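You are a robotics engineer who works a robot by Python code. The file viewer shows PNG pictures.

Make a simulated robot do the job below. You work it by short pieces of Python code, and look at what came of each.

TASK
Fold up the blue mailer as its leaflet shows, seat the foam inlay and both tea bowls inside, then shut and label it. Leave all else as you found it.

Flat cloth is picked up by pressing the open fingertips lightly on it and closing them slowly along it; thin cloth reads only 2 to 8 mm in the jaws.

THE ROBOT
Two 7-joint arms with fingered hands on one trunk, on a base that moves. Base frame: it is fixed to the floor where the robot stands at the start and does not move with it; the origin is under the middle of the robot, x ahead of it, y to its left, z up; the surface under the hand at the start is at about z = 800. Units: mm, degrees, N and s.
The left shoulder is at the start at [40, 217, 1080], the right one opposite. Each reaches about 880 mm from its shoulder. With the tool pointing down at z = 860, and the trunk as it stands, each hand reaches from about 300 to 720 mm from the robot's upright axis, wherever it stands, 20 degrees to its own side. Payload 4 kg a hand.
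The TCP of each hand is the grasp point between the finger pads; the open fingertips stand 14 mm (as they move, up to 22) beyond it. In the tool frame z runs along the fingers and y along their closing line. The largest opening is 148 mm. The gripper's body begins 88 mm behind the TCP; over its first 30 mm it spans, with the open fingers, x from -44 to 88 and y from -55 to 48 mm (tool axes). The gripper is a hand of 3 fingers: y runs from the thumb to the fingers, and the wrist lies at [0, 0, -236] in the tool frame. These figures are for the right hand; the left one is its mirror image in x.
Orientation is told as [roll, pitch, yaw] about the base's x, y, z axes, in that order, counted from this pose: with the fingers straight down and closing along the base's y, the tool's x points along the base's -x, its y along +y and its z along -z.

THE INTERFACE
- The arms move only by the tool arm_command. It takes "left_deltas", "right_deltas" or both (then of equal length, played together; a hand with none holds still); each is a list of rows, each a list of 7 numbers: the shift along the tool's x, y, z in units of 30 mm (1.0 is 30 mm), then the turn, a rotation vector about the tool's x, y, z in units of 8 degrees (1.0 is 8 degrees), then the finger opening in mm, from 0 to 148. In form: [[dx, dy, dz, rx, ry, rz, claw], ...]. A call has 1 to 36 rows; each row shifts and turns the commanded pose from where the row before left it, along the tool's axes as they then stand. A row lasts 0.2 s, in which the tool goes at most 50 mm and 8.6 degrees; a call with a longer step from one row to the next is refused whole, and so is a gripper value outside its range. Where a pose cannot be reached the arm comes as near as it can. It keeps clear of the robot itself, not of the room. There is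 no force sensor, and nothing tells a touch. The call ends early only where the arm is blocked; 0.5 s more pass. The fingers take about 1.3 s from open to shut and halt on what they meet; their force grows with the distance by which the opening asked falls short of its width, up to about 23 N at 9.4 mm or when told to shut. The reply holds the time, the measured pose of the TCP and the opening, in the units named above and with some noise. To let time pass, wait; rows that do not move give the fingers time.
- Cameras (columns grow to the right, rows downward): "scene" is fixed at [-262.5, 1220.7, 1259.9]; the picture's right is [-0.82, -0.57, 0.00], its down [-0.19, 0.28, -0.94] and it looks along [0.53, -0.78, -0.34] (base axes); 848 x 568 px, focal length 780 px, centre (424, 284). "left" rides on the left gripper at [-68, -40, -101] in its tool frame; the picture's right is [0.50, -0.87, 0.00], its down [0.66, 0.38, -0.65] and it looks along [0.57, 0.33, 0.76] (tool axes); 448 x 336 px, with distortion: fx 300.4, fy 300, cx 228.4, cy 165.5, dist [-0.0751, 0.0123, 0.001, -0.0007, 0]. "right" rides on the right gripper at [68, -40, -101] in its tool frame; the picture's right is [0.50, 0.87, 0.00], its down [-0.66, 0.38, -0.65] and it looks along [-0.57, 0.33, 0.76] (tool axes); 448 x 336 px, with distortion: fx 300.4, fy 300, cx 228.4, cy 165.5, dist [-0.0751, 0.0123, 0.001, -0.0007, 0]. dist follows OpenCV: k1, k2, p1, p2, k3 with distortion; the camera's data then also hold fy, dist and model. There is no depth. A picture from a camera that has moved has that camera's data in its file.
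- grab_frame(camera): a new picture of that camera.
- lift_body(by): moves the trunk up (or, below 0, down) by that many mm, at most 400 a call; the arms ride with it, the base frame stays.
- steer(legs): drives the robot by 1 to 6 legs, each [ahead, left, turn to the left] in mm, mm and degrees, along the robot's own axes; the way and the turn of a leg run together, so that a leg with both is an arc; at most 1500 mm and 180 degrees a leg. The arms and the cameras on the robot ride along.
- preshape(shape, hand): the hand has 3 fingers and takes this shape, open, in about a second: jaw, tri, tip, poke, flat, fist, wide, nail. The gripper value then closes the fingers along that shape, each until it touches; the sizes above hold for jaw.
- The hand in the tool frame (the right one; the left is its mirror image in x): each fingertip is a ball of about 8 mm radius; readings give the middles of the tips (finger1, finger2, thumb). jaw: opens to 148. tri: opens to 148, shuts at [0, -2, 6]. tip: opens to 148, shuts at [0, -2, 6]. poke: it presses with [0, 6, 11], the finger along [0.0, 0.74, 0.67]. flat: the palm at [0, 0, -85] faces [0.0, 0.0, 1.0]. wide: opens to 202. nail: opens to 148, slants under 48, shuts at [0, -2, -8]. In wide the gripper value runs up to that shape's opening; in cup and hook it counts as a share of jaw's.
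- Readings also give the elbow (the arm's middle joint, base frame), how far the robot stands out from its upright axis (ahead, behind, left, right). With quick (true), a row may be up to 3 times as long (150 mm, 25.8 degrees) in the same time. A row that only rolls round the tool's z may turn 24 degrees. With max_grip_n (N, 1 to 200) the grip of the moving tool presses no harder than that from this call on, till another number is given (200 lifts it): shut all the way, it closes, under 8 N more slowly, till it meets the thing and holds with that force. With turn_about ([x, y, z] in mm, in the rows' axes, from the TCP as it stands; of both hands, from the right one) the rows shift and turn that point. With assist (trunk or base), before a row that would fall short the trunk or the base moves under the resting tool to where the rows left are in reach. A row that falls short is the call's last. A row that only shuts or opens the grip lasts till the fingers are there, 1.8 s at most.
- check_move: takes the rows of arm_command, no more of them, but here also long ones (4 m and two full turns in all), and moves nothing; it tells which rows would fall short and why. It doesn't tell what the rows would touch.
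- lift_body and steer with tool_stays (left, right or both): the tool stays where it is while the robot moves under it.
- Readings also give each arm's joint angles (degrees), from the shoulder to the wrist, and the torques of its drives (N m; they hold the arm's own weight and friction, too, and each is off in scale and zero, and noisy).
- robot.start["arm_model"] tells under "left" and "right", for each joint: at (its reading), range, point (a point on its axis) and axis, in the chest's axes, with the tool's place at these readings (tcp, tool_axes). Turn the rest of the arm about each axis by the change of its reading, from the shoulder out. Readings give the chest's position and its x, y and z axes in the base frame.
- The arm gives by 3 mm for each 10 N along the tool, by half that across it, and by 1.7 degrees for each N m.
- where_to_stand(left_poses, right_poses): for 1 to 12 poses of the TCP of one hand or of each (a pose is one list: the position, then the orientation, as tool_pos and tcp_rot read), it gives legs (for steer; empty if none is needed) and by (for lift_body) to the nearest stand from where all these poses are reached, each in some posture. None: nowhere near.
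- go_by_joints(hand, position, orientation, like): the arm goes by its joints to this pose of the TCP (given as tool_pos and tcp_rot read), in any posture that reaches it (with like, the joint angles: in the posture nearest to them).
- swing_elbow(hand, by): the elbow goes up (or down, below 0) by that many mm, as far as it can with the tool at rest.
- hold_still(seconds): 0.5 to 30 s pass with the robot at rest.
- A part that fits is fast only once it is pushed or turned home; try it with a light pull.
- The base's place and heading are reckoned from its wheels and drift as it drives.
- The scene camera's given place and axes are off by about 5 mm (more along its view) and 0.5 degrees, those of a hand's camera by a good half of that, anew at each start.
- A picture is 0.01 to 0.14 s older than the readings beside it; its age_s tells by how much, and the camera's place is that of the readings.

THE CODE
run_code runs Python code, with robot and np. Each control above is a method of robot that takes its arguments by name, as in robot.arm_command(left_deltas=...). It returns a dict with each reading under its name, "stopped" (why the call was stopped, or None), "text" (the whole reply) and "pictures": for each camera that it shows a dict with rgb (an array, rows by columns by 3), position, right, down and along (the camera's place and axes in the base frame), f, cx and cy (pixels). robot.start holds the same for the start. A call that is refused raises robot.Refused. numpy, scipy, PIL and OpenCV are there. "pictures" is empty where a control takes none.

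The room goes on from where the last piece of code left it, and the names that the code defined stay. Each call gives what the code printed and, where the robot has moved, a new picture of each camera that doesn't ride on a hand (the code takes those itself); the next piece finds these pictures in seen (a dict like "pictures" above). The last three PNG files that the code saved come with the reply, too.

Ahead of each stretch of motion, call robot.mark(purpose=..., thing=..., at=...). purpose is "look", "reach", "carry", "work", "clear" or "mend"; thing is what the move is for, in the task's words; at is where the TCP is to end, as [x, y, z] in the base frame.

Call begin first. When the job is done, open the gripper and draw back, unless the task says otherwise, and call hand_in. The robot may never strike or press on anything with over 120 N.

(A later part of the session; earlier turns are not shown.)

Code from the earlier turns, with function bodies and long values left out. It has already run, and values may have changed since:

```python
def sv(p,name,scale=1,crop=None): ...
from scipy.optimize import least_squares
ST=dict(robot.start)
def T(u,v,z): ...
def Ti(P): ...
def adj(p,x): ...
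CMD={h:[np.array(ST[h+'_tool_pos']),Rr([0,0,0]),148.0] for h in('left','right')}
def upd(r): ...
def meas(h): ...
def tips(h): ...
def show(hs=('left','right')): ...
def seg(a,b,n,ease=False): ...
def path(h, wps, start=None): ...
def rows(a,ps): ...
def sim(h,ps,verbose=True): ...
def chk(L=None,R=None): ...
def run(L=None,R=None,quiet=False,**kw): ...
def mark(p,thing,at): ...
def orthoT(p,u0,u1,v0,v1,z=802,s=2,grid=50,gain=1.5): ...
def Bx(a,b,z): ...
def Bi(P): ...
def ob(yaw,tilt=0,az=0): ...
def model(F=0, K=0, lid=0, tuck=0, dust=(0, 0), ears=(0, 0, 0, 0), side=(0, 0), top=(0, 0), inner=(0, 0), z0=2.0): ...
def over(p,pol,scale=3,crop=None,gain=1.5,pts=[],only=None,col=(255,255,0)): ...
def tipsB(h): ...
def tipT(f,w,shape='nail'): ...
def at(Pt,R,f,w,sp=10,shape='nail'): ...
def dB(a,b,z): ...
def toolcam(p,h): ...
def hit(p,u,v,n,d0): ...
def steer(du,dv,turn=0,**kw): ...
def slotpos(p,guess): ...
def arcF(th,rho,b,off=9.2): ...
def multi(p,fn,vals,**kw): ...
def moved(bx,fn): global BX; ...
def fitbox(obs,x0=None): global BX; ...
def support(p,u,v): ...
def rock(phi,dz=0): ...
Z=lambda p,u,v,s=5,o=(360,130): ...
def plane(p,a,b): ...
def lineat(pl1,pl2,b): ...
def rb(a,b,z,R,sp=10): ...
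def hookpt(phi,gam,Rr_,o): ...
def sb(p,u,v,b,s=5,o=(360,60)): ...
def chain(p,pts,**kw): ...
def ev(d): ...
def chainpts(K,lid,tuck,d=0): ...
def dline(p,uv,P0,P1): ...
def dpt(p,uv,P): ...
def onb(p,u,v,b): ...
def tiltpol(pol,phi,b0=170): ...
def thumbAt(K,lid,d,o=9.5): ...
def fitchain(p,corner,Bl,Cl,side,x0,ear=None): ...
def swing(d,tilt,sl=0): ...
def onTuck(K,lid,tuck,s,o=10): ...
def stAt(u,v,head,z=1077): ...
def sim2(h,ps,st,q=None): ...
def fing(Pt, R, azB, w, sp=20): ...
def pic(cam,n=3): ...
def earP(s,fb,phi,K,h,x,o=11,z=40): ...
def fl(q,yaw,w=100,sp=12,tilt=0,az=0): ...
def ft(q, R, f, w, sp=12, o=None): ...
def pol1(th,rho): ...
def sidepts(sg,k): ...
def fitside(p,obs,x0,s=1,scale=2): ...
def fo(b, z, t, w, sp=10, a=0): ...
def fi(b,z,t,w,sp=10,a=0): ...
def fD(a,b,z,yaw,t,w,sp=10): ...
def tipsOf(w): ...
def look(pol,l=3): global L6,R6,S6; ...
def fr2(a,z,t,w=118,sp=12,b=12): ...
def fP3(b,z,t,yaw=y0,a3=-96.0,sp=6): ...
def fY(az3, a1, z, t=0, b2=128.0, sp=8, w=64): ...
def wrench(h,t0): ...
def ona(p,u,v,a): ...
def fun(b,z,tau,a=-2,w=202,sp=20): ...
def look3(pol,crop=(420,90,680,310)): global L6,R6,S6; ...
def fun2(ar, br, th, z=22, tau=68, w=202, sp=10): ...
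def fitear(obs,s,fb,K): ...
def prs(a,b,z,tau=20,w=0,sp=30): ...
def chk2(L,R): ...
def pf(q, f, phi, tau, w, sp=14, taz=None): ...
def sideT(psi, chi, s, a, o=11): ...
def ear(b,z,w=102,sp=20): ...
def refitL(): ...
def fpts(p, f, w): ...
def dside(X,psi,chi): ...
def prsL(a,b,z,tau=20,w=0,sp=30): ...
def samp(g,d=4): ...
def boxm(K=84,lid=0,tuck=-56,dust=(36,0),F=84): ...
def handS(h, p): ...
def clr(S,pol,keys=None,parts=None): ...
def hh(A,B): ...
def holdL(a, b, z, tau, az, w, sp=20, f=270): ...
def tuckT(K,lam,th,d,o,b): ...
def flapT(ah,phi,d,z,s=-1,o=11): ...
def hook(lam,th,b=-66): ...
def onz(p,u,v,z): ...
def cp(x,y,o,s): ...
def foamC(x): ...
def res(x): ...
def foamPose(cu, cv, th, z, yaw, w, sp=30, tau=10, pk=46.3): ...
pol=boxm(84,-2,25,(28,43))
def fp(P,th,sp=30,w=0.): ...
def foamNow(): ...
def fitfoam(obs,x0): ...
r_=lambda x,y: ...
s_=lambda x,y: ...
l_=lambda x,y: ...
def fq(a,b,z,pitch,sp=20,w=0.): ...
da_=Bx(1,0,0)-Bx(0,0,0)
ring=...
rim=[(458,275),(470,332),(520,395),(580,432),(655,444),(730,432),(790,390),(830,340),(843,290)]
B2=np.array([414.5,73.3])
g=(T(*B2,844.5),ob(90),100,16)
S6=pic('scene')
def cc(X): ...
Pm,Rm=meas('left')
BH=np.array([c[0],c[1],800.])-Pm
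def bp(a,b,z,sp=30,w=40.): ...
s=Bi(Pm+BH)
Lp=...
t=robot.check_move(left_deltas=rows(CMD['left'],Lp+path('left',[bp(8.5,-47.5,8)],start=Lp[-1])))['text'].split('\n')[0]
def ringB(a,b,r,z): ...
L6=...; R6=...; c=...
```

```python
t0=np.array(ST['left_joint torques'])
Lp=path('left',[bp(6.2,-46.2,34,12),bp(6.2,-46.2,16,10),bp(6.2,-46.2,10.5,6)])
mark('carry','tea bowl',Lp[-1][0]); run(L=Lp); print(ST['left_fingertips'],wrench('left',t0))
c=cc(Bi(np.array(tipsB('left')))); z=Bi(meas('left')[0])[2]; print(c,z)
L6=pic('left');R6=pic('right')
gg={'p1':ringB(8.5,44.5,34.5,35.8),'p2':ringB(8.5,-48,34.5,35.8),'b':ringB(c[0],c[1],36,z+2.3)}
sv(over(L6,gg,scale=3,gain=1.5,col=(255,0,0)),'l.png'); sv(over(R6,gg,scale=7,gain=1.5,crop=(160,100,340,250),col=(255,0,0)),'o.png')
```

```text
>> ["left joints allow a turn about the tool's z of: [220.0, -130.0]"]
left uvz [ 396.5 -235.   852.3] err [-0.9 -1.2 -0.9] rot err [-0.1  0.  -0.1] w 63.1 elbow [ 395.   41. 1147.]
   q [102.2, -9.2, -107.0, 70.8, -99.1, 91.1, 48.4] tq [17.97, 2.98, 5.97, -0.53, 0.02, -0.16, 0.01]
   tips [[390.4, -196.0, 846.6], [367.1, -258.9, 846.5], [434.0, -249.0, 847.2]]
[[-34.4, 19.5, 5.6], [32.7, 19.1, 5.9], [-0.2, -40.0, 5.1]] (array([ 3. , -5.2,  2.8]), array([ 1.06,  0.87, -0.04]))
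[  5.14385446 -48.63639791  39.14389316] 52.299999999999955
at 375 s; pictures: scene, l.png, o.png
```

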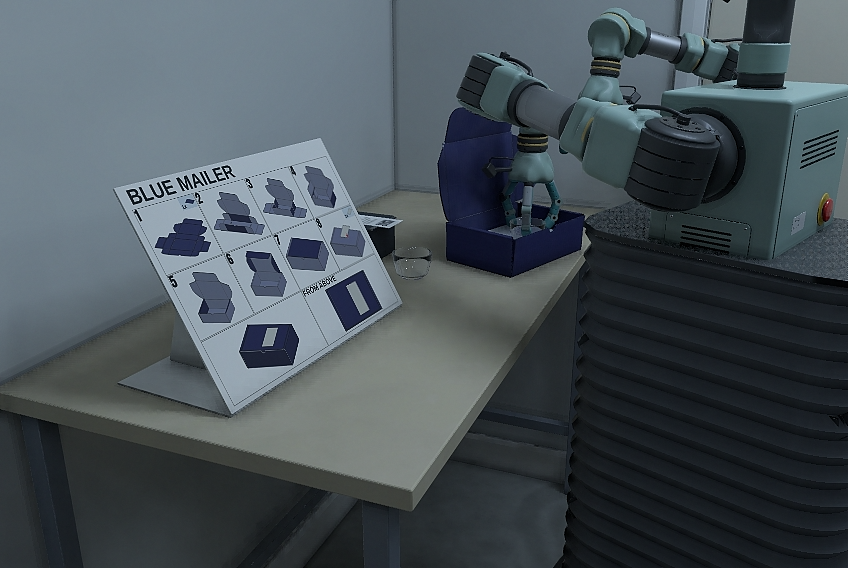

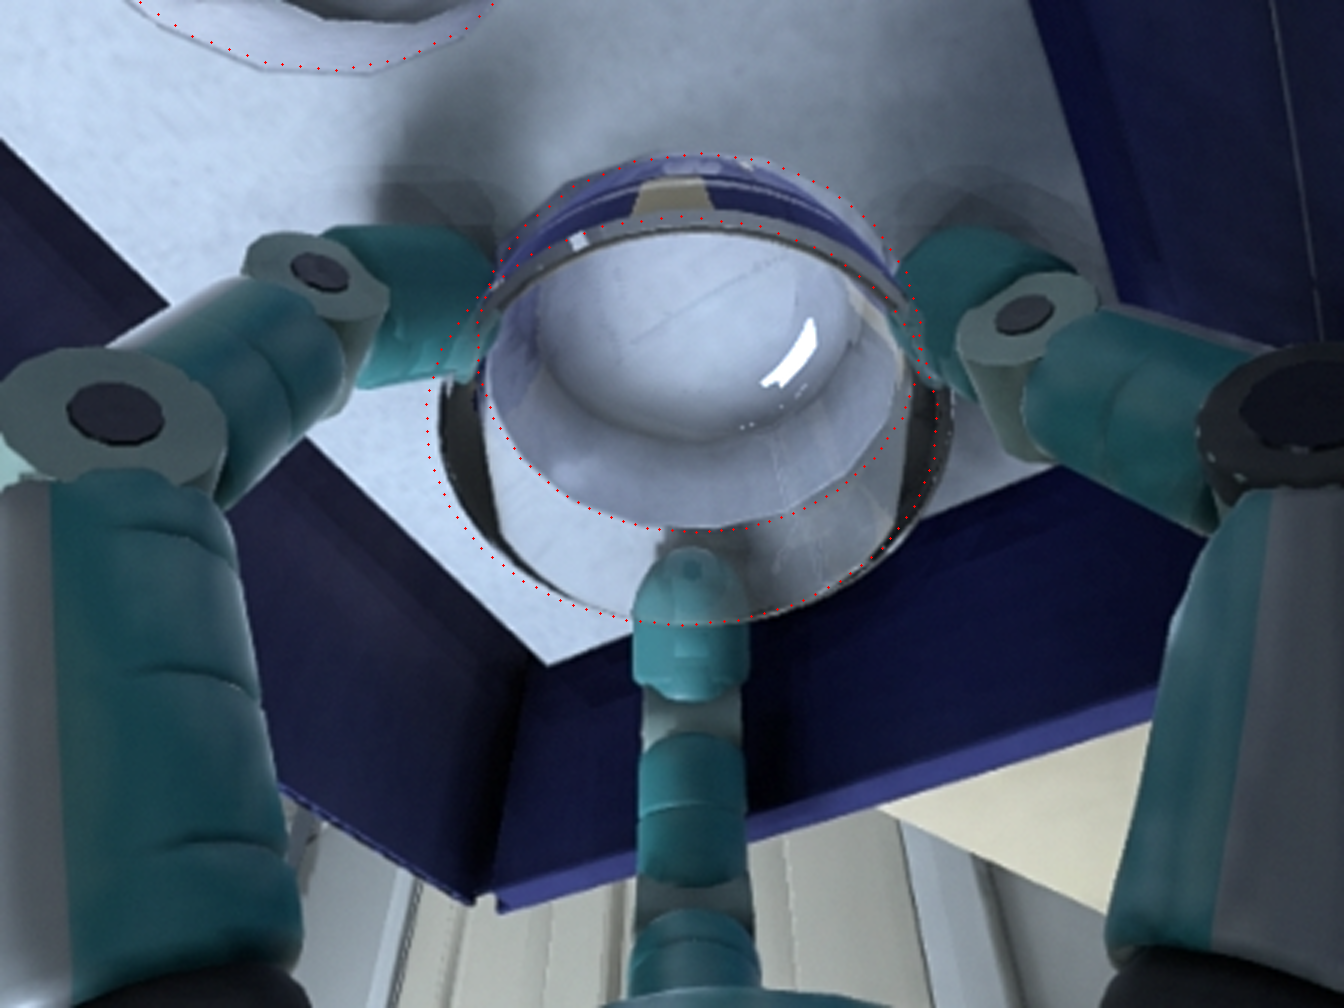

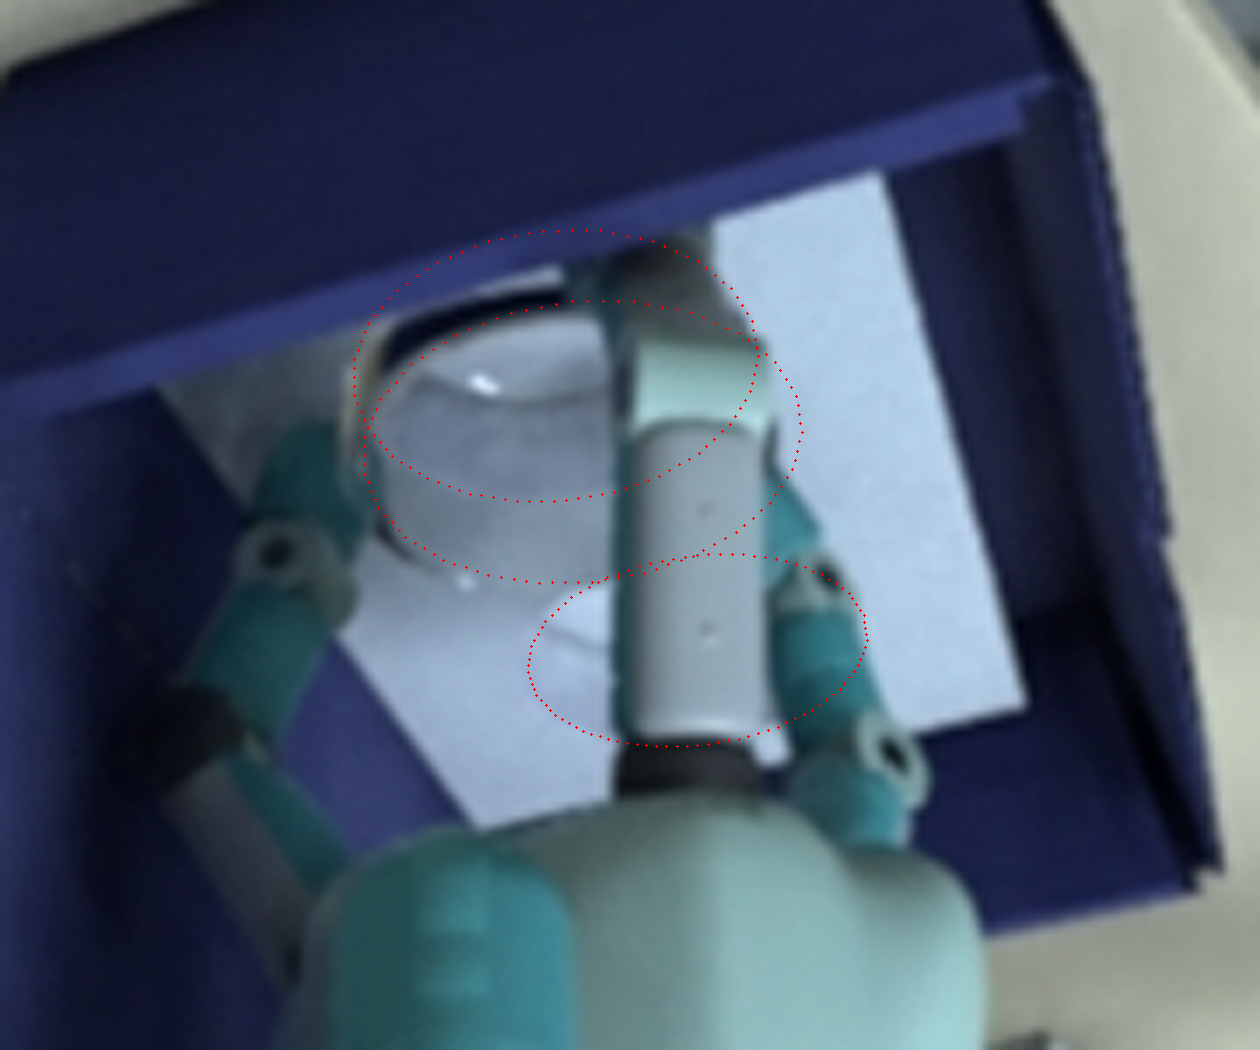

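```python
P0,R0,_=CMD['left']
B1=np.array([548.,8])
Lp=[[P0,R0,82.],[P0,R0,82.],[P0+[0,0,3],R0,82.]]
Lp+=path('left',[(P0+[0,0,22],R0,82,12),(Bx(0,-42,106),R0,82,20)],start=Lp[-1])
Lq=path('left',[(Bx(-24,40,112),R0,82,40),(Bx(-26,175,110),R0,82,44),(Bx(10,220,102),R0,95,32),(T(*B1,892),R0,104,26)],start=Lp[-1])
print([min(clr(handS('left',p),pol,keys=('front','back','lid','tuck','dust','in')).values())[0] for p in Lp+Lq])
t=robot.check_move(left_deltas=rows(CMD['left'],Lp+Lq))['text'].split('\n')[0]; print(t); sim('left',Lp+Lq)
if t.startswith('every'):
    mark('clear','tea bowl',Lp[-1][0]); run(L=Lp,quiet=True)
    mark('reach','second tea bowl',Lq[-1][0]); run(L=Lq)
    S6=pic('scene');L6=pic('left');R6=pic('right')
    sv(over(L6,{'b':ring(B1,36,845)},scale=3,gain=1.3,col=(255,0,0)),'l.png')
    gg={'p1':ringB(8.5,44.5,34.5,35.8),'p2':ringB(8.5,-48,34.5,35.8),'b':ringB(8.5,-48,36,55.5)}
    sv(over(R6,gg,scale=7,gain=1.5,crop=(160,100,340,250),col=(255,0,0)),'o.png')
```

```text
[2, 2, 3, 4, 6, 13, 23, 31, 39, 30, 19, 18, 20, 23, 27, 42, 34, 28, 26]
every row is in reach
left 19 rows; ik err 0.3 elbow v 40.0 283.0 z 1145.0 end [ 445.  262. 1180.] q [ 109.   27. -113.   86.  -99.   92.   26.]
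>> ["left joints allow a turn about the tool's z of: [210.0, -130.0]"]
>> ["left joints allow a turn about the tool's z of: [190.0, -150.0]"]
left uvz [548.8   8.4 890.1] err [ 0.8  0.4 -1.9] rot err [-0.   0.2 -0.1] w 101.5 elbow [ 447.  268. 1180.]
   q [109.2, 27.2, -112.9, 87.5, -99.5, 92.4, 26.7] tq [19.26, 0.1, 7.1, -1.28, 0.11, -0.18, -0.11]
   tips [[539.1, 67.6, 884.5], [502.1, -29.8, 884.4], [605.0, -12.2, 883.8]]
at 381 s; pictures: scene, l.png, o.png
```

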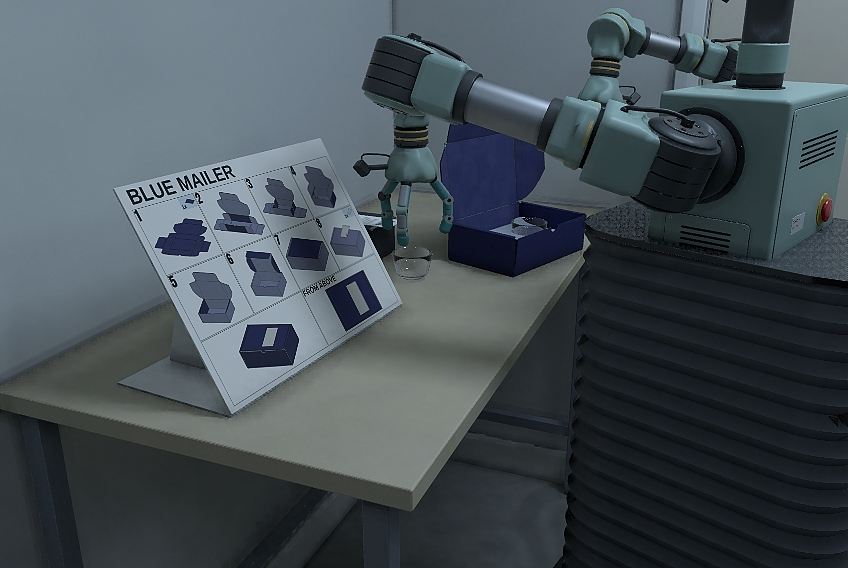

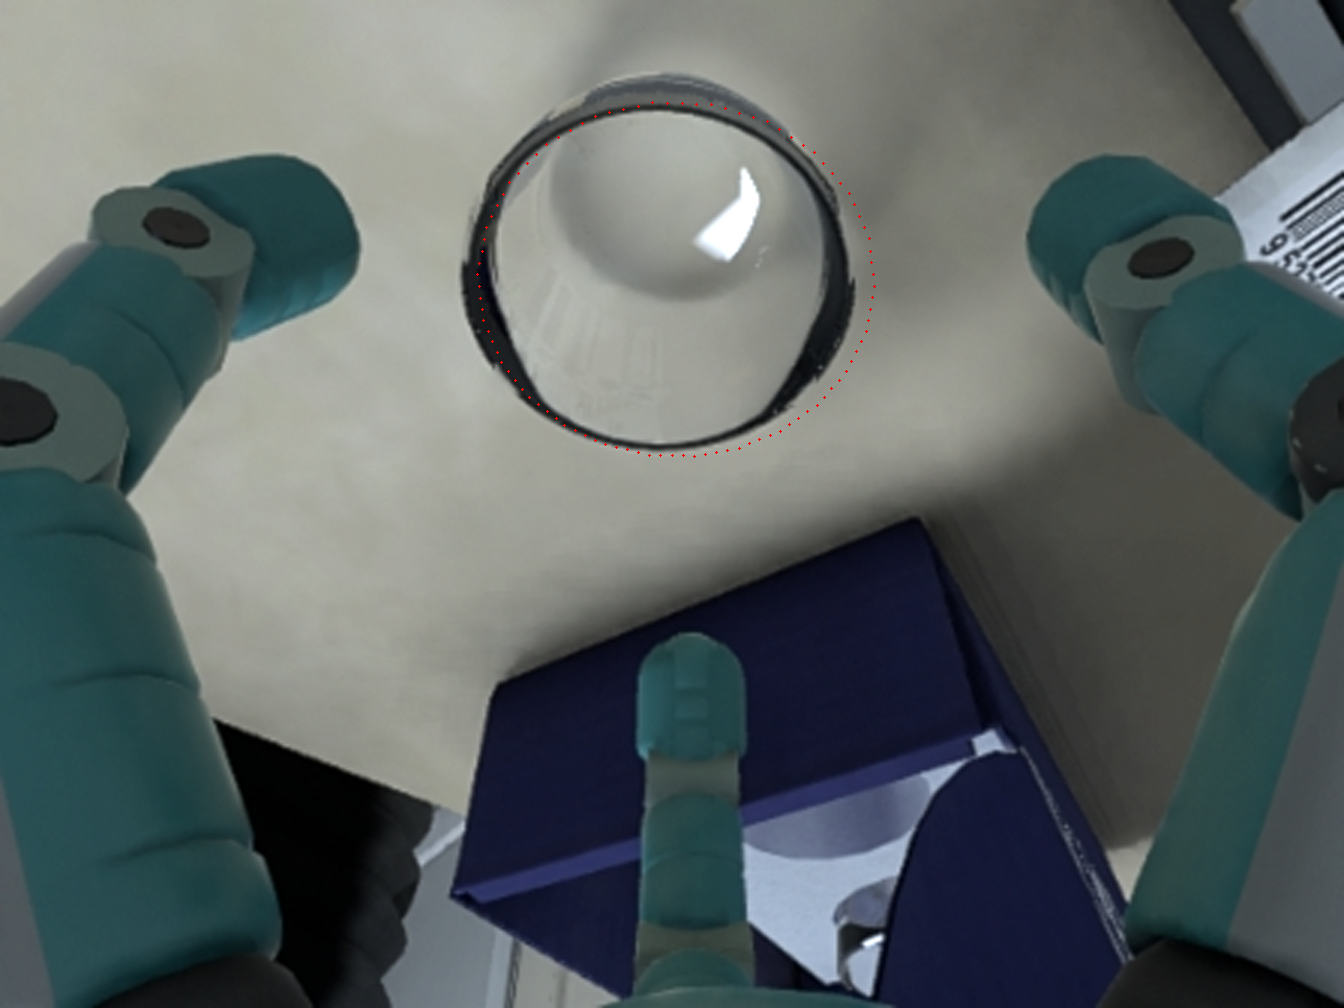

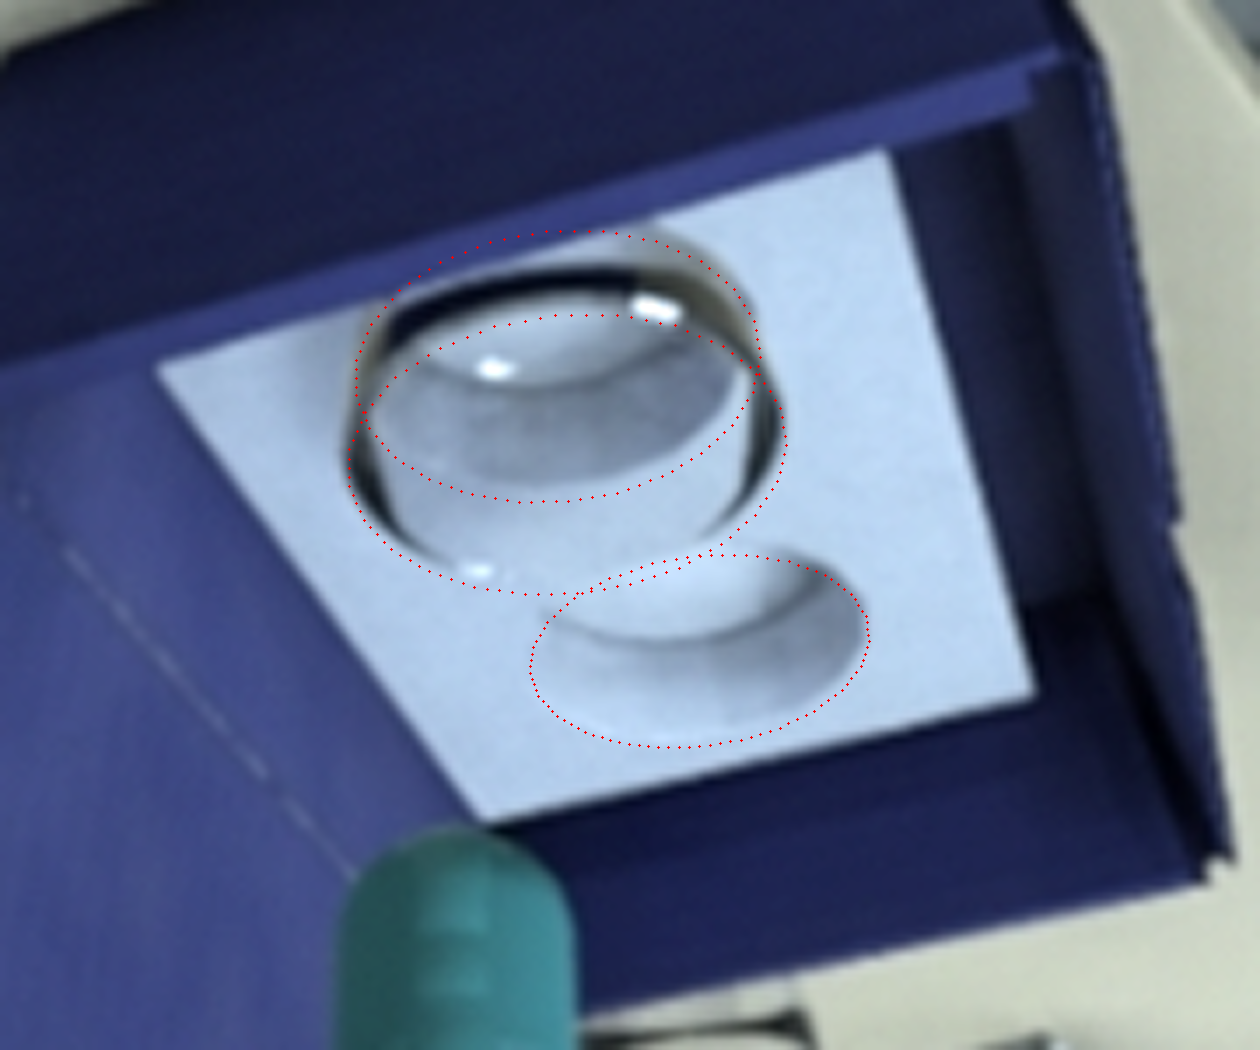

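```python
rim=[(462,280),(474,337),(524,400),(590,439),(663,450),(740,435),(797,397),(840,345),(855,292)]
X=np.array([Ti(onz(L6,*r_(x,y),845))[:2] for x,y in rim]); o=least_squares(lambda c:np.linalg.norm(X-c[:2],axis=1)-c[2],[545,10,35]); print(o.x.round(1),o.fun.round(1))
print([Bi(onz(L6,*r_(*k),z)).round(1) for k,z in[((497,683),801),((450,893),873),((920,517),801)]])
q7=lambda x,y:cp(x,y,(160,100),7)
for nm,q in(('FL',(1037,695)),('front',(888,150)),('back',(156,368)),('BL',(485,825))): print(nm,Bi(onz(R6,*q7(*q),835.8)).round(1))
B1=o.x[:2]+[-0.9,0.3]
g=(T(*B1,844.5),ob(90),100,16)
Lp=path('left',[(T(*B1,868),ob(90),104,16),(g[0],g[1],104,13)])
mark('reach','second tea bowl',g[0]); run(L=Lp,max_grip_n=8,quiet=True)
run(L=[[g[0],g[1],40.]]*3)
print(ST['left_fingertips'])
L7=pic('left')
sv(over(L7,{'a':ring(B1,36,845)},scale=2,gain=1.3,col=(255,0,0)),'l.png')
```

```text
[547.   11.8  35.6] [-0.3  0.2 -0.1  0.3  0.   0.  -0.5  0.2  0.2]
[array([-80. , 115.8,   1. ]), array([-85.9, 112.7,  73. ]), array([ 73.6, 116.5,   1. ])]
FL [-53.7  87.1  35.8]
front [-54.3 -78.4  35.8]
back [ 69.9 -77.5  35.8]
BL [70.9 87.8 35.8]
>> ["left joints allow a turn about the tool's z of: [200.0, -170.0]"]
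>> ["left joints allow a turn about the tool's z of: [200.0, -170.0]"]
left uvz [547.4  12.5 842.6] err [ 1.3  0.3 -1.9] rot err [-0.1  0.  -0.1] w 63.1 elbow [ 452.  269. 1149.]
   q [104.5, 28.1, -113.5, 89.4, -102.4, 87.7, 30.5] tq [20.41, 0.43, 8.0, -1.1, 0.16, -0.1, -0.08]
   tips [[541.4, 51.1, 836.4], [517.5, -12.5, 836.7], [584.4, -1.7, 836.8]]
[[-34.0, 19.3, 6.1], [33.9, 19.2, 6.0], [0.2, -39.6, 5.8]]
at 384 s; pictures: scene, l.png
```

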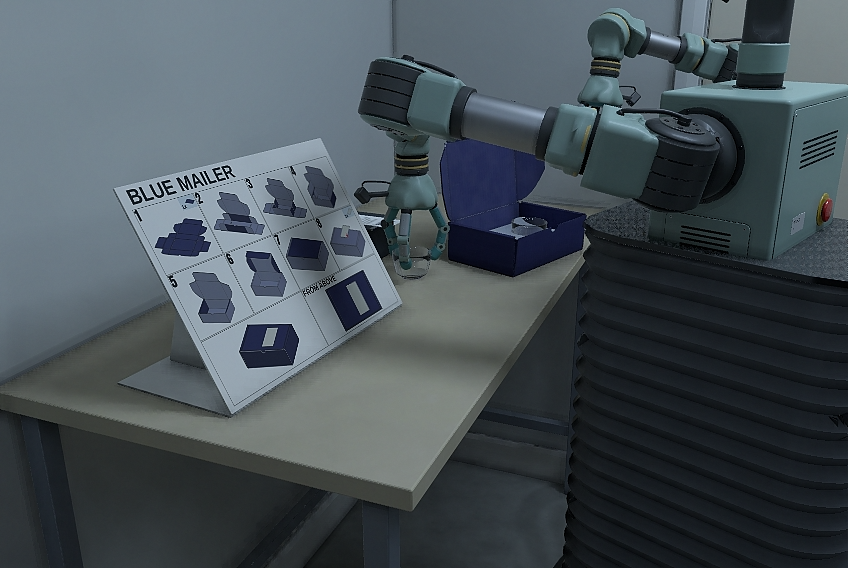

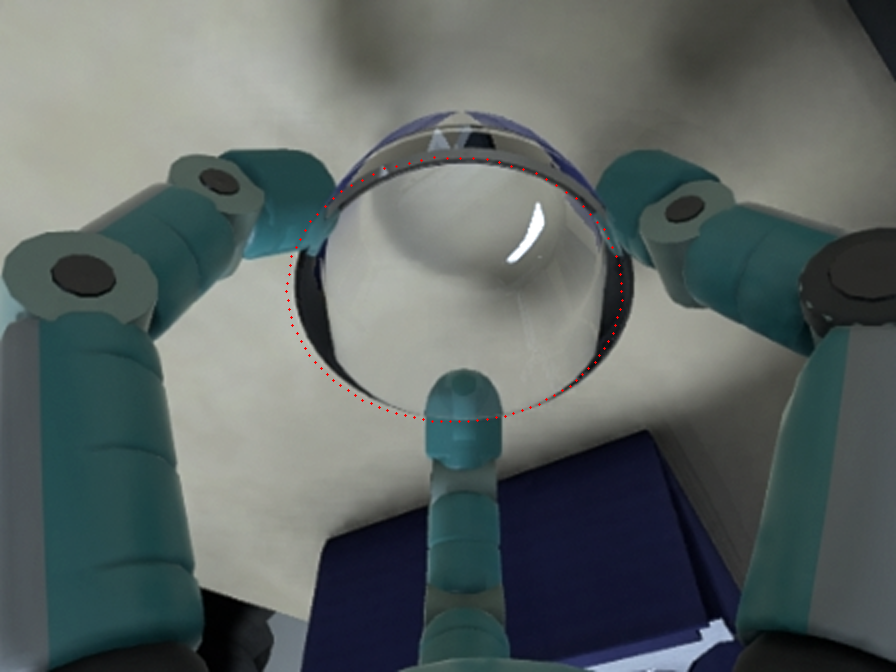

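```python
n=Ti(Bx(-0.8,-3.5,0)); BX=[float(n[0]),float(n[1]),-20.5]
Pm,Rm=meas('left'); c=cc(np.array(tipsB('left'))); BH=np.array([c[0],c[1],800.])-Pm; print(Ti(BH),c[2])
s=Bi(Pm+BH); print(s)
Lp=path('left',[bp(s[0],s[1],16,9),bp(s[0]-25,s[1]-5,60,26),bp(-12,200,92,34),bp(-20,120,95,40),bp(-6,60,92,32),bp(6.2,46.5,78,18),bp(6.2,46,46,16)])
print([min(clr(handS('left',(p[0],p[1],63)),pol,keys=('front','back','lid','tuck','dust','in')).values())[0] for p in Lp])
t=robot.check_move(left_deltas=rows(CMD['left'],Lp+path('left',[bp(6,46,8)],start=Lp[-1])))['text'].split('\n')[0]; print(t,len(Lp))
if t.startswith('every'):
    mark('carry','second tea bowl',bp(7,45,10)[0]); run(L=Lp); print(ST['left_fingertips'])
    c=cc(Bi(np.array(tipsB('left')))); z=Bi(meas('left')[0])[2]; print(c,z)
    L6=pic('left');R6=pic('right')
    gg={'p1':ringB(8.5,44.5,34.5,35.8),'p2':ringB(8.5,-48,34.5,35.8),'b':ringB(c[0],c[1],36,z+2.3)}
    sv(over(L6,gg,scale=3,gain=1.5,col=(255,0,0)),'l.png'); sv(over(R6,gg,scale=7,gain=1.5,crop=(160,110,340,260),col=(255,0,0)),'o.png')
```

```text
[  0.3824334   -0.07143688 -42.6       ] 39.2179925371238
[ 60.06853842 238.63675841   0.        ]
[30, 31, 32, 39, 44, 33, 17, 20, 35, 42, 35, 28, 21, 19, 18, 17]
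every row is in reach 16
>> ["left joints allow a turn about the tool's z of: [220.0, -150.0]"]
left uvz [ 430.3 -149.9  887. ] err [ 0.8 -0.8 -1.6] rot err [-0.1  0.  -0.2] w 62.5 elbow [ 429.  130. 1177.]
   q [106.8, 5.5, -105.9, 86.5, -99.7, 92.1, 48.7] tq [19.5, 1.93, 7.7, -1.01, 0.11, -0.19, -0.01]
   tips [[424.3, -111.5, 881.2], [400.1, -173.2, 881.1], [467.0, -163.6, 881.3]]
[[-33.8, 19.2, 5.7], [32.4, 20.0, 6.0], [-0.2, -39.2, 5.7]]
[ 7.32804753 45.86560609 38.71868334] 87.0
at 387 s; pictures: scene, l.png, o.png
```

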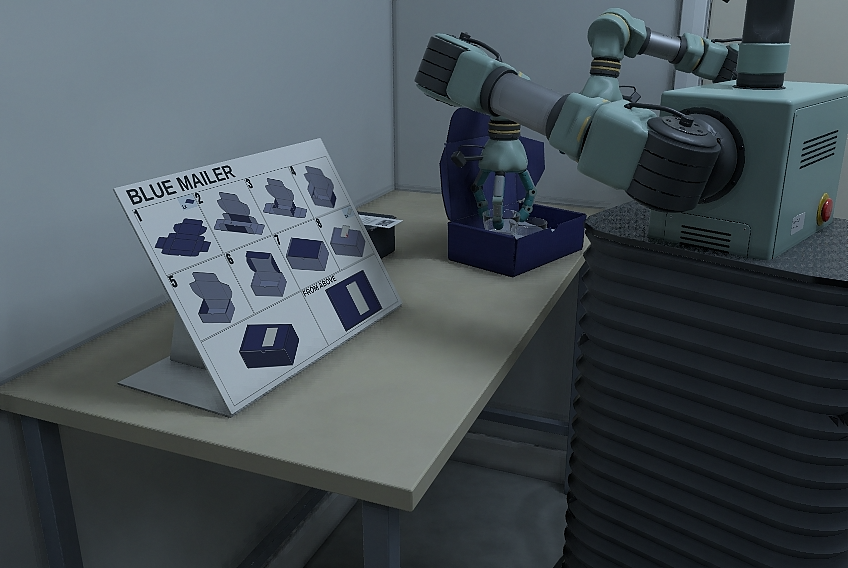

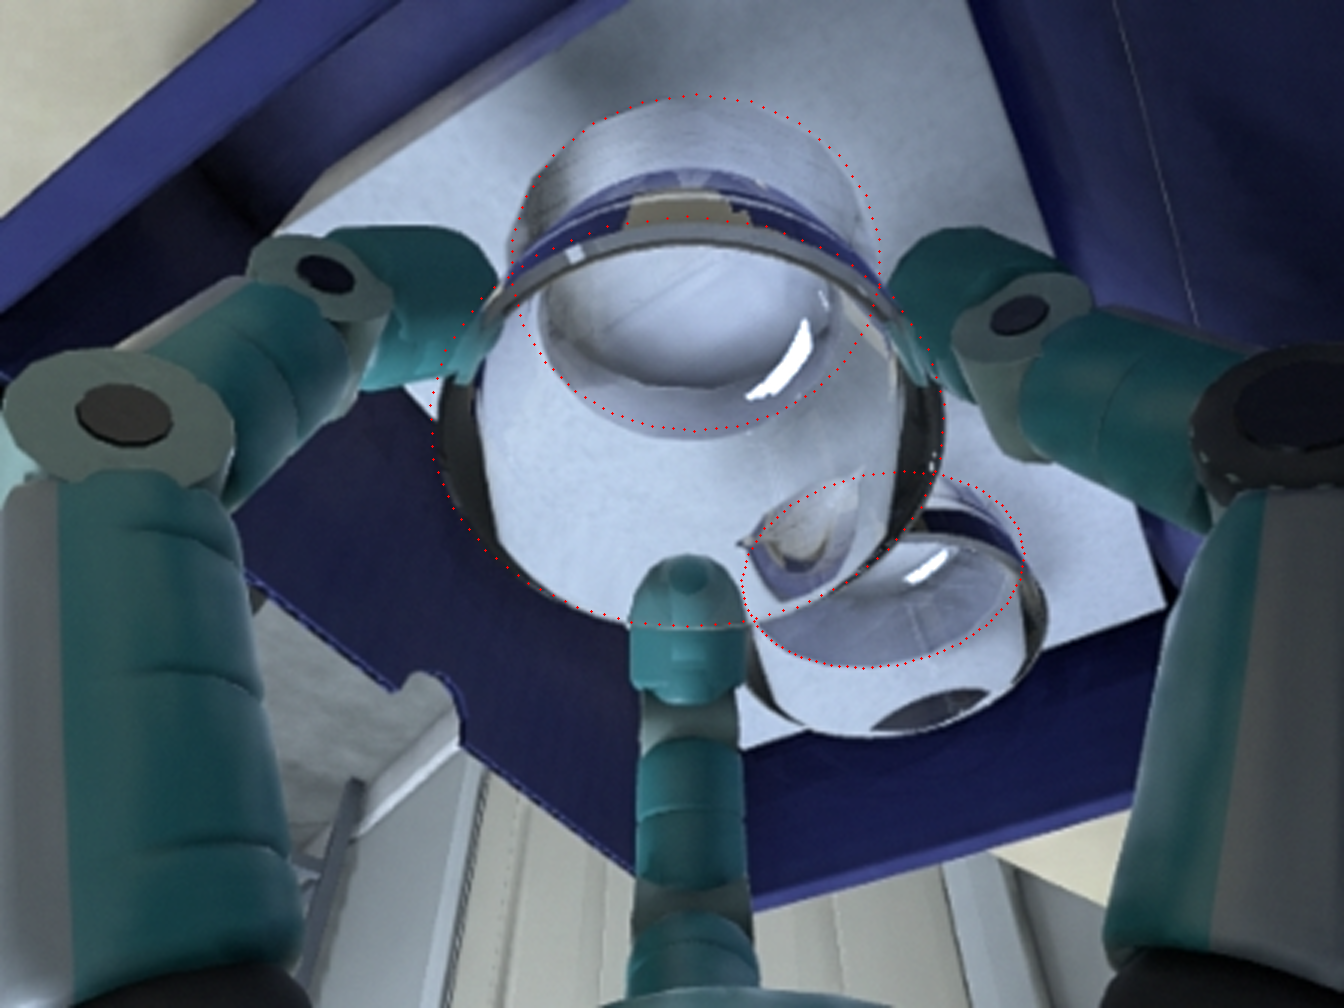

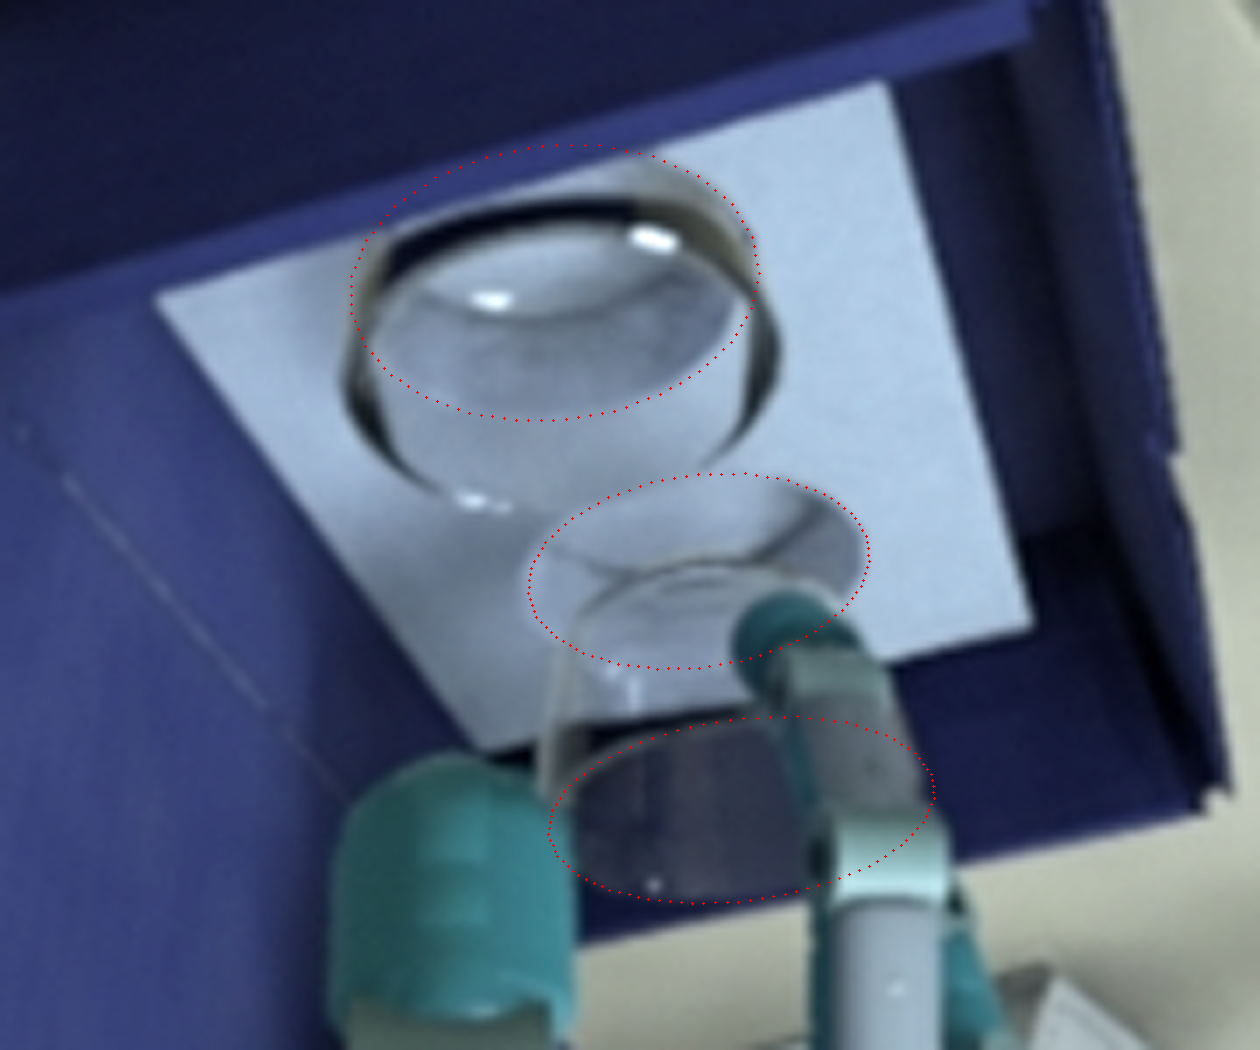

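```python
t0=np.array(ST['left_joint torques'])
Lp=path('left',[bp(6.6,45.5,34,12),bp(6.8,45.5,16,10),bp(6.8,45.5,10.5,6)])
mark('carry','second tea bowl',Lp[-1][0]); run(L=Lp); print(ST['left_fingertips'],wrench('left',t0))
c=cc(Bi(np.array(tipsB('left')))); z=Bi(meas('left')[0])[2]; print(c,z)
L6=pic('left');R6=pic('right')
gg={'p1':ringB(8,44.5,34.5,35.8),'b':ringB(c[0],c[1],36,z+2.3)}
sv(over(L6,gg,scale=2,gain=1.5,col=(255,0,0)),'l.png'); sv(over(R6,boxm(84,-2,25,(28,43)),scale=3,gain=1.8,only=('lid','dust','tuck','front','back','out')),'o.png')
```

```text
>> ["left joints allow a turn about the tool's z of: [220.0, -150.0]"]
left uvz [ 430.9 -150.2  852.6] err [ 1.  -0.4 -0.5] rot err [ 0.   0.  -0.2] w 62.5 elbow [ 434.  124. 1155.]
   q [103.3, 5.1, -107.3, 86.7, -101.9, 89.3, 50.8] tq [18.62, 1.28, 6.64, -0.21, 0.2, -0.21, -0.01]
   tips [[424.8, -111.8, 846.9], [400.7, -173.4, 846.6], [467.6, -163.8, 846.9]]
[[-33.8, 19.2, 5.7], [32.4, 20.0, 6.0], [-0.2, -39.2, 5.7]] (array([ 1.9, -1.1,  2.4]), array([-0.02,  0.61,  0.04]))
[ 7.93612281 45.85498507 38.71856495] 52.60000000000002
at 389 s; pictures: scene, l.png, o.png
```

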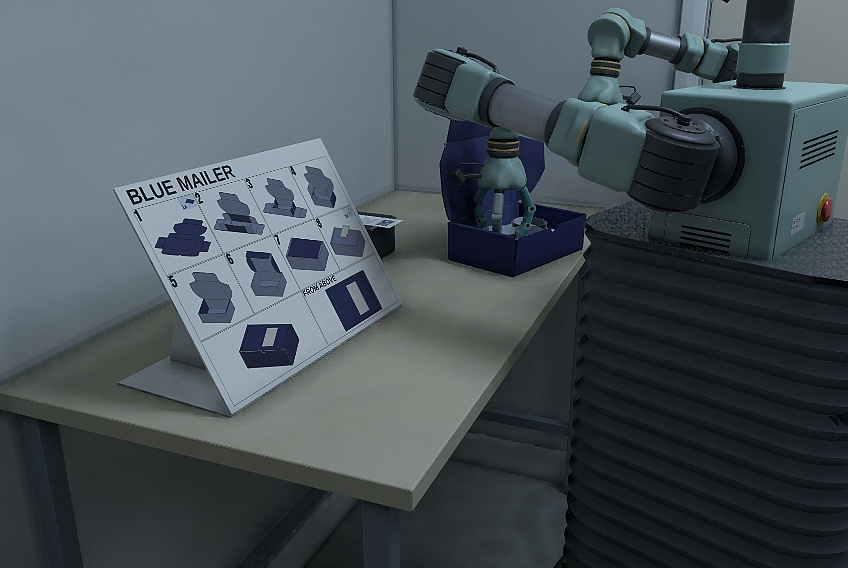

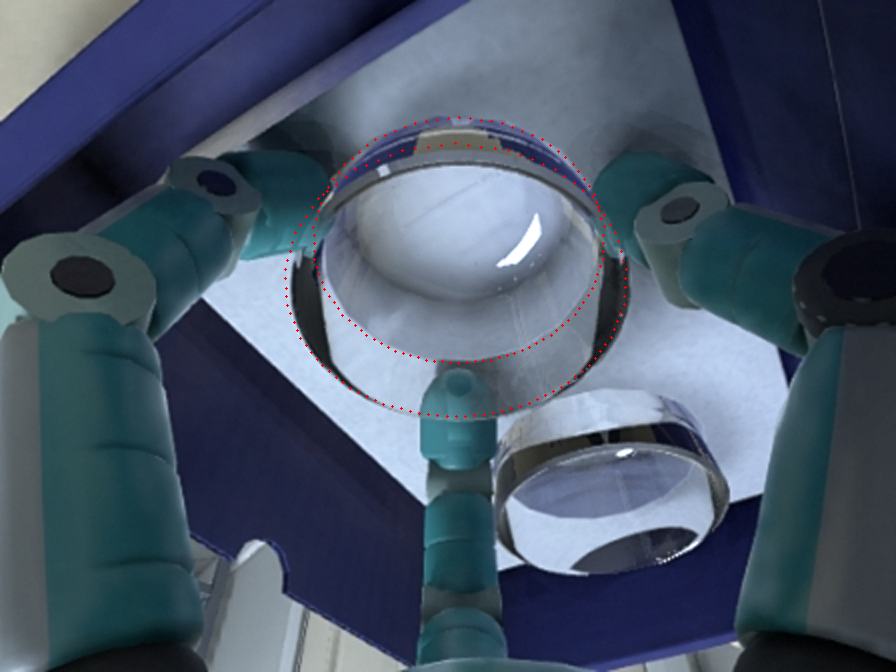

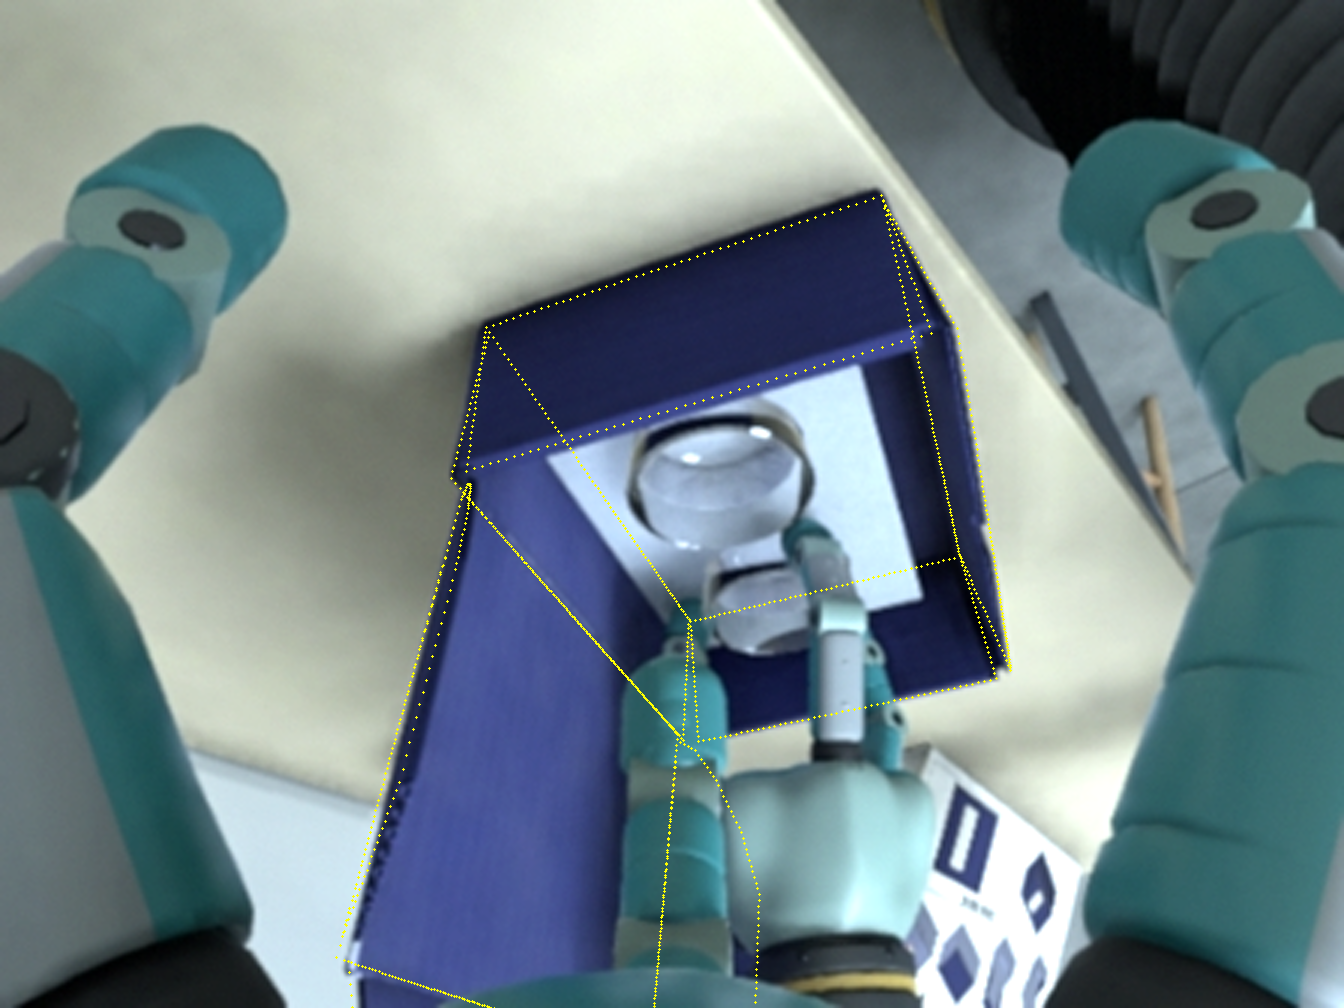

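```python
dv=lambda g:np.array([-np.cos(np.radians(g)),np.sin(np.radians(g))])
def lidP(K,lam,h,n,b):
    q=np.array([76.5+72*np.cos(np.radians(K)),1.2+72*np.sin(np.radians(K))])+h*dv(lam)+n*dv(lam-90); return np.array([q[0],b,q[1]])
def flp(s,K,lam,phi,d,w=70,h=108,o=11,out=0,sp=12,tau=20,yw=160):
    c,sn=ev(phi); q=lidP(K,lam,h,d*sn-o*c,s*(105.5+d*c+o*sn+out))
    R=ob(yw,tau,270) if s>0 else ob(180-yw,tau,90); f=150 if s>0 else 30
    return (Bx(*q)-R@tipT(f,w,'jaw'),R,float(w),sp)
def bm(K,lam,th,dl,dr): return boxm(K,180-K-lam,th,(dl,dr))
for w in(60,70):
  for K,lam,phi,d in[(84,98,28,63),(84,98,65,46),(84,98,102,42),(88,70,102,42),(90,50,102,42),(90,38,102,42)]:
    p=flp(1,K,lam,phi,d,w); S=handS('left',p); m=bm(K,lam,25,phi,phi)
    print(w,lam,phi,clr(S,m,keys=('lid','tuck','out0')),clr(S,m,keys=('dust0',),parts=('30','270','body','cam')),S[30][0][0].round(),S[150][0][0].round())
for s,h in((1,'left'),(-1,'right')):
    ws=[flp(s,84,98,28,63,out=15),flp(s,84,98,65,46),flp(s,84,98,102,42),flp(s,88,70,102,42),flp(s,90,38,102,42)]
    sim2(h,path(h,[w_[:3]+(40,) for w_ in ws]),ST)
```

```text
60 98 28 {'lid': (45, '30'), 'tuck': (50, '30'), 'out0': (107, '150')} {'dust0': (43, '30')} [141. 145. 190.] [ 79. 166. 183.]
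60 98 65 {'lid': (13, '30'), 'tuck': (17, '30'), 'out0': (100, '150')} {'dust0': (13, '30')} [124. 114. 193.] [ 62. 135. 185.]
60 98 102 {'lid': (5, '30'), 'tuck': (8, '30'), 'out0': (94, '270')} {'dust0': (14, '30')} [118.  86. 193.] [ 56. 108. 186.]
60 70 102 {'lid': (5, '30'), 'tuck': (21, '150'), 'out0': (65, '270')} {'dust0': (14, '30')} [ 63.  86. 168.] [  1. 108. 160.]
60 50 102 {'lid': (-3, '30'), 'tuck': (15, '150'), 'out0': (38, '270')} {'dust0': (9, '30')} [ 36.  86. 136.] [-26. 108. 128.]
60 38 102 {'lid': (-10, '30'), 'tuck': (13, '150'), 'out0': (20, '150')} {'dust0': (7, '30')} [ 27.  86. 113.] [-35. 108. 106.]
70 98 28 {'lid': (49, '30'), 'tuck': (54, '30'), 'out0': (107, '150')} {'dust0': (48, '30')} [149. 142. 191.] [ 79. 166. 183.]
70 98 65 {'lid': (20, '30'), 'tuck': (23, '30'), 'out0': (100, '150')} {'dust0': (20, '30')} [132. 111. 194.] [ 62. 135. 185.]
70 98 102 {'lid': (13, '30'), 'tuck': (14, '30'), 'out0': (96, '270')} {'dust0': (21, '30')} [126.  84. 195.] [ 56. 108. 186.]
70 70 102 {'lid': (13, '30'), 'tuck': (20, '150'), 'out0': (66, '270')} {'dust0': (22, '30')} [ 71.  84. 169.] [  1. 108. 160.]
70 50 102 {'lid': (4, '30'), 'tuck': (15, '150'), 'out0': (40, '270')} {'dust0': (15, '30')} [ 44.  84. 137.] [-26. 108. 128.]
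70 38 102 {'lid': (-6, '30'), 'tuck': (13, '150'), 'out0': (20, '150')} {'dust0': (11, '30')} [ 35.  84. 114.] [-35. 108. 106.]
  left err 0.0 elbow v 139.0 270.0 u 437.0 454.0 z 1141.0 qmin [ 101.    8. -106.   63. -100.   81.   52.] qmax [107.  29. -96. 100. -89.  99. 115.]
  right err 0.1 elbow v -506.0 -454.0 u 66.0 165.0 z 1079.0 qmin [  89.   37.  -89.   58. -110.  102.   55.] qmax [ 106.   54.  -79.  102. -107.  117.   92.]
at 389 s; pictures: none, as the robot has not moved
```

```python
P0,R0,_=CMD['left']; db_=Bx(0,1,0)-Bx(0,0,0)
Lp=[[P0-db_*0.5,R0,76.],[P0-db_*1.5,R0,76.],[P0-db_*2+[0,0,3],R0,76.]]
Lp+=path('left',[(P0-db_*2+[0,0,22],R0,76,12),(Bx(0,48,108),R0,76,20)],start=Lp[-1])
gl=flp(1,84,98,28,63,80,out=14,sp=26); gr=flp(-1,84,98,43,60,80,out=17,sp=26)
Lq=path('left',[(Bx(-18,130,135),ob(110,6,270),80,36),(Bx(15,215,165),ob(135,14,270),80,36),(gl[0]+db_*18-da_*35,ob(152,19,270),80,36),gl],start=Lp[-1])
Rq=path('right',[(gr[0]-db_*25-da_*60,ob(28,17,90),90,20),gr[:3]+(16,)])
pol=bm(84,98,25,28,43)
print([min(clr(handS('left',p),pol,keys=('front','back','lid','tuck','dust','in')).values())[0] for p in Lp+Lq])
print([min(clr(handS('right',p),pol,keys=('front','back','lid','tuck','dust','in')).values())[0] for p in Rq])
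Rq=[list(CMD['right'])]*max(0,len(Lq)-len(Rq))+Rq
chk2(Lp+Lq,[list(CMD['right'])]*len(Lp)+Rq); print(len(Lq))
```

```text
[6, 7, 9, 11, 13, 15, 23, 23, 27, 19, 19, 32, 42, 29, 1, 7, 32, 21, 10]
[33, 16, 0, 0, 14, 21, 28, 27, 17, 13]
every row is in reach
12
at 389 s; pictures: scene
```

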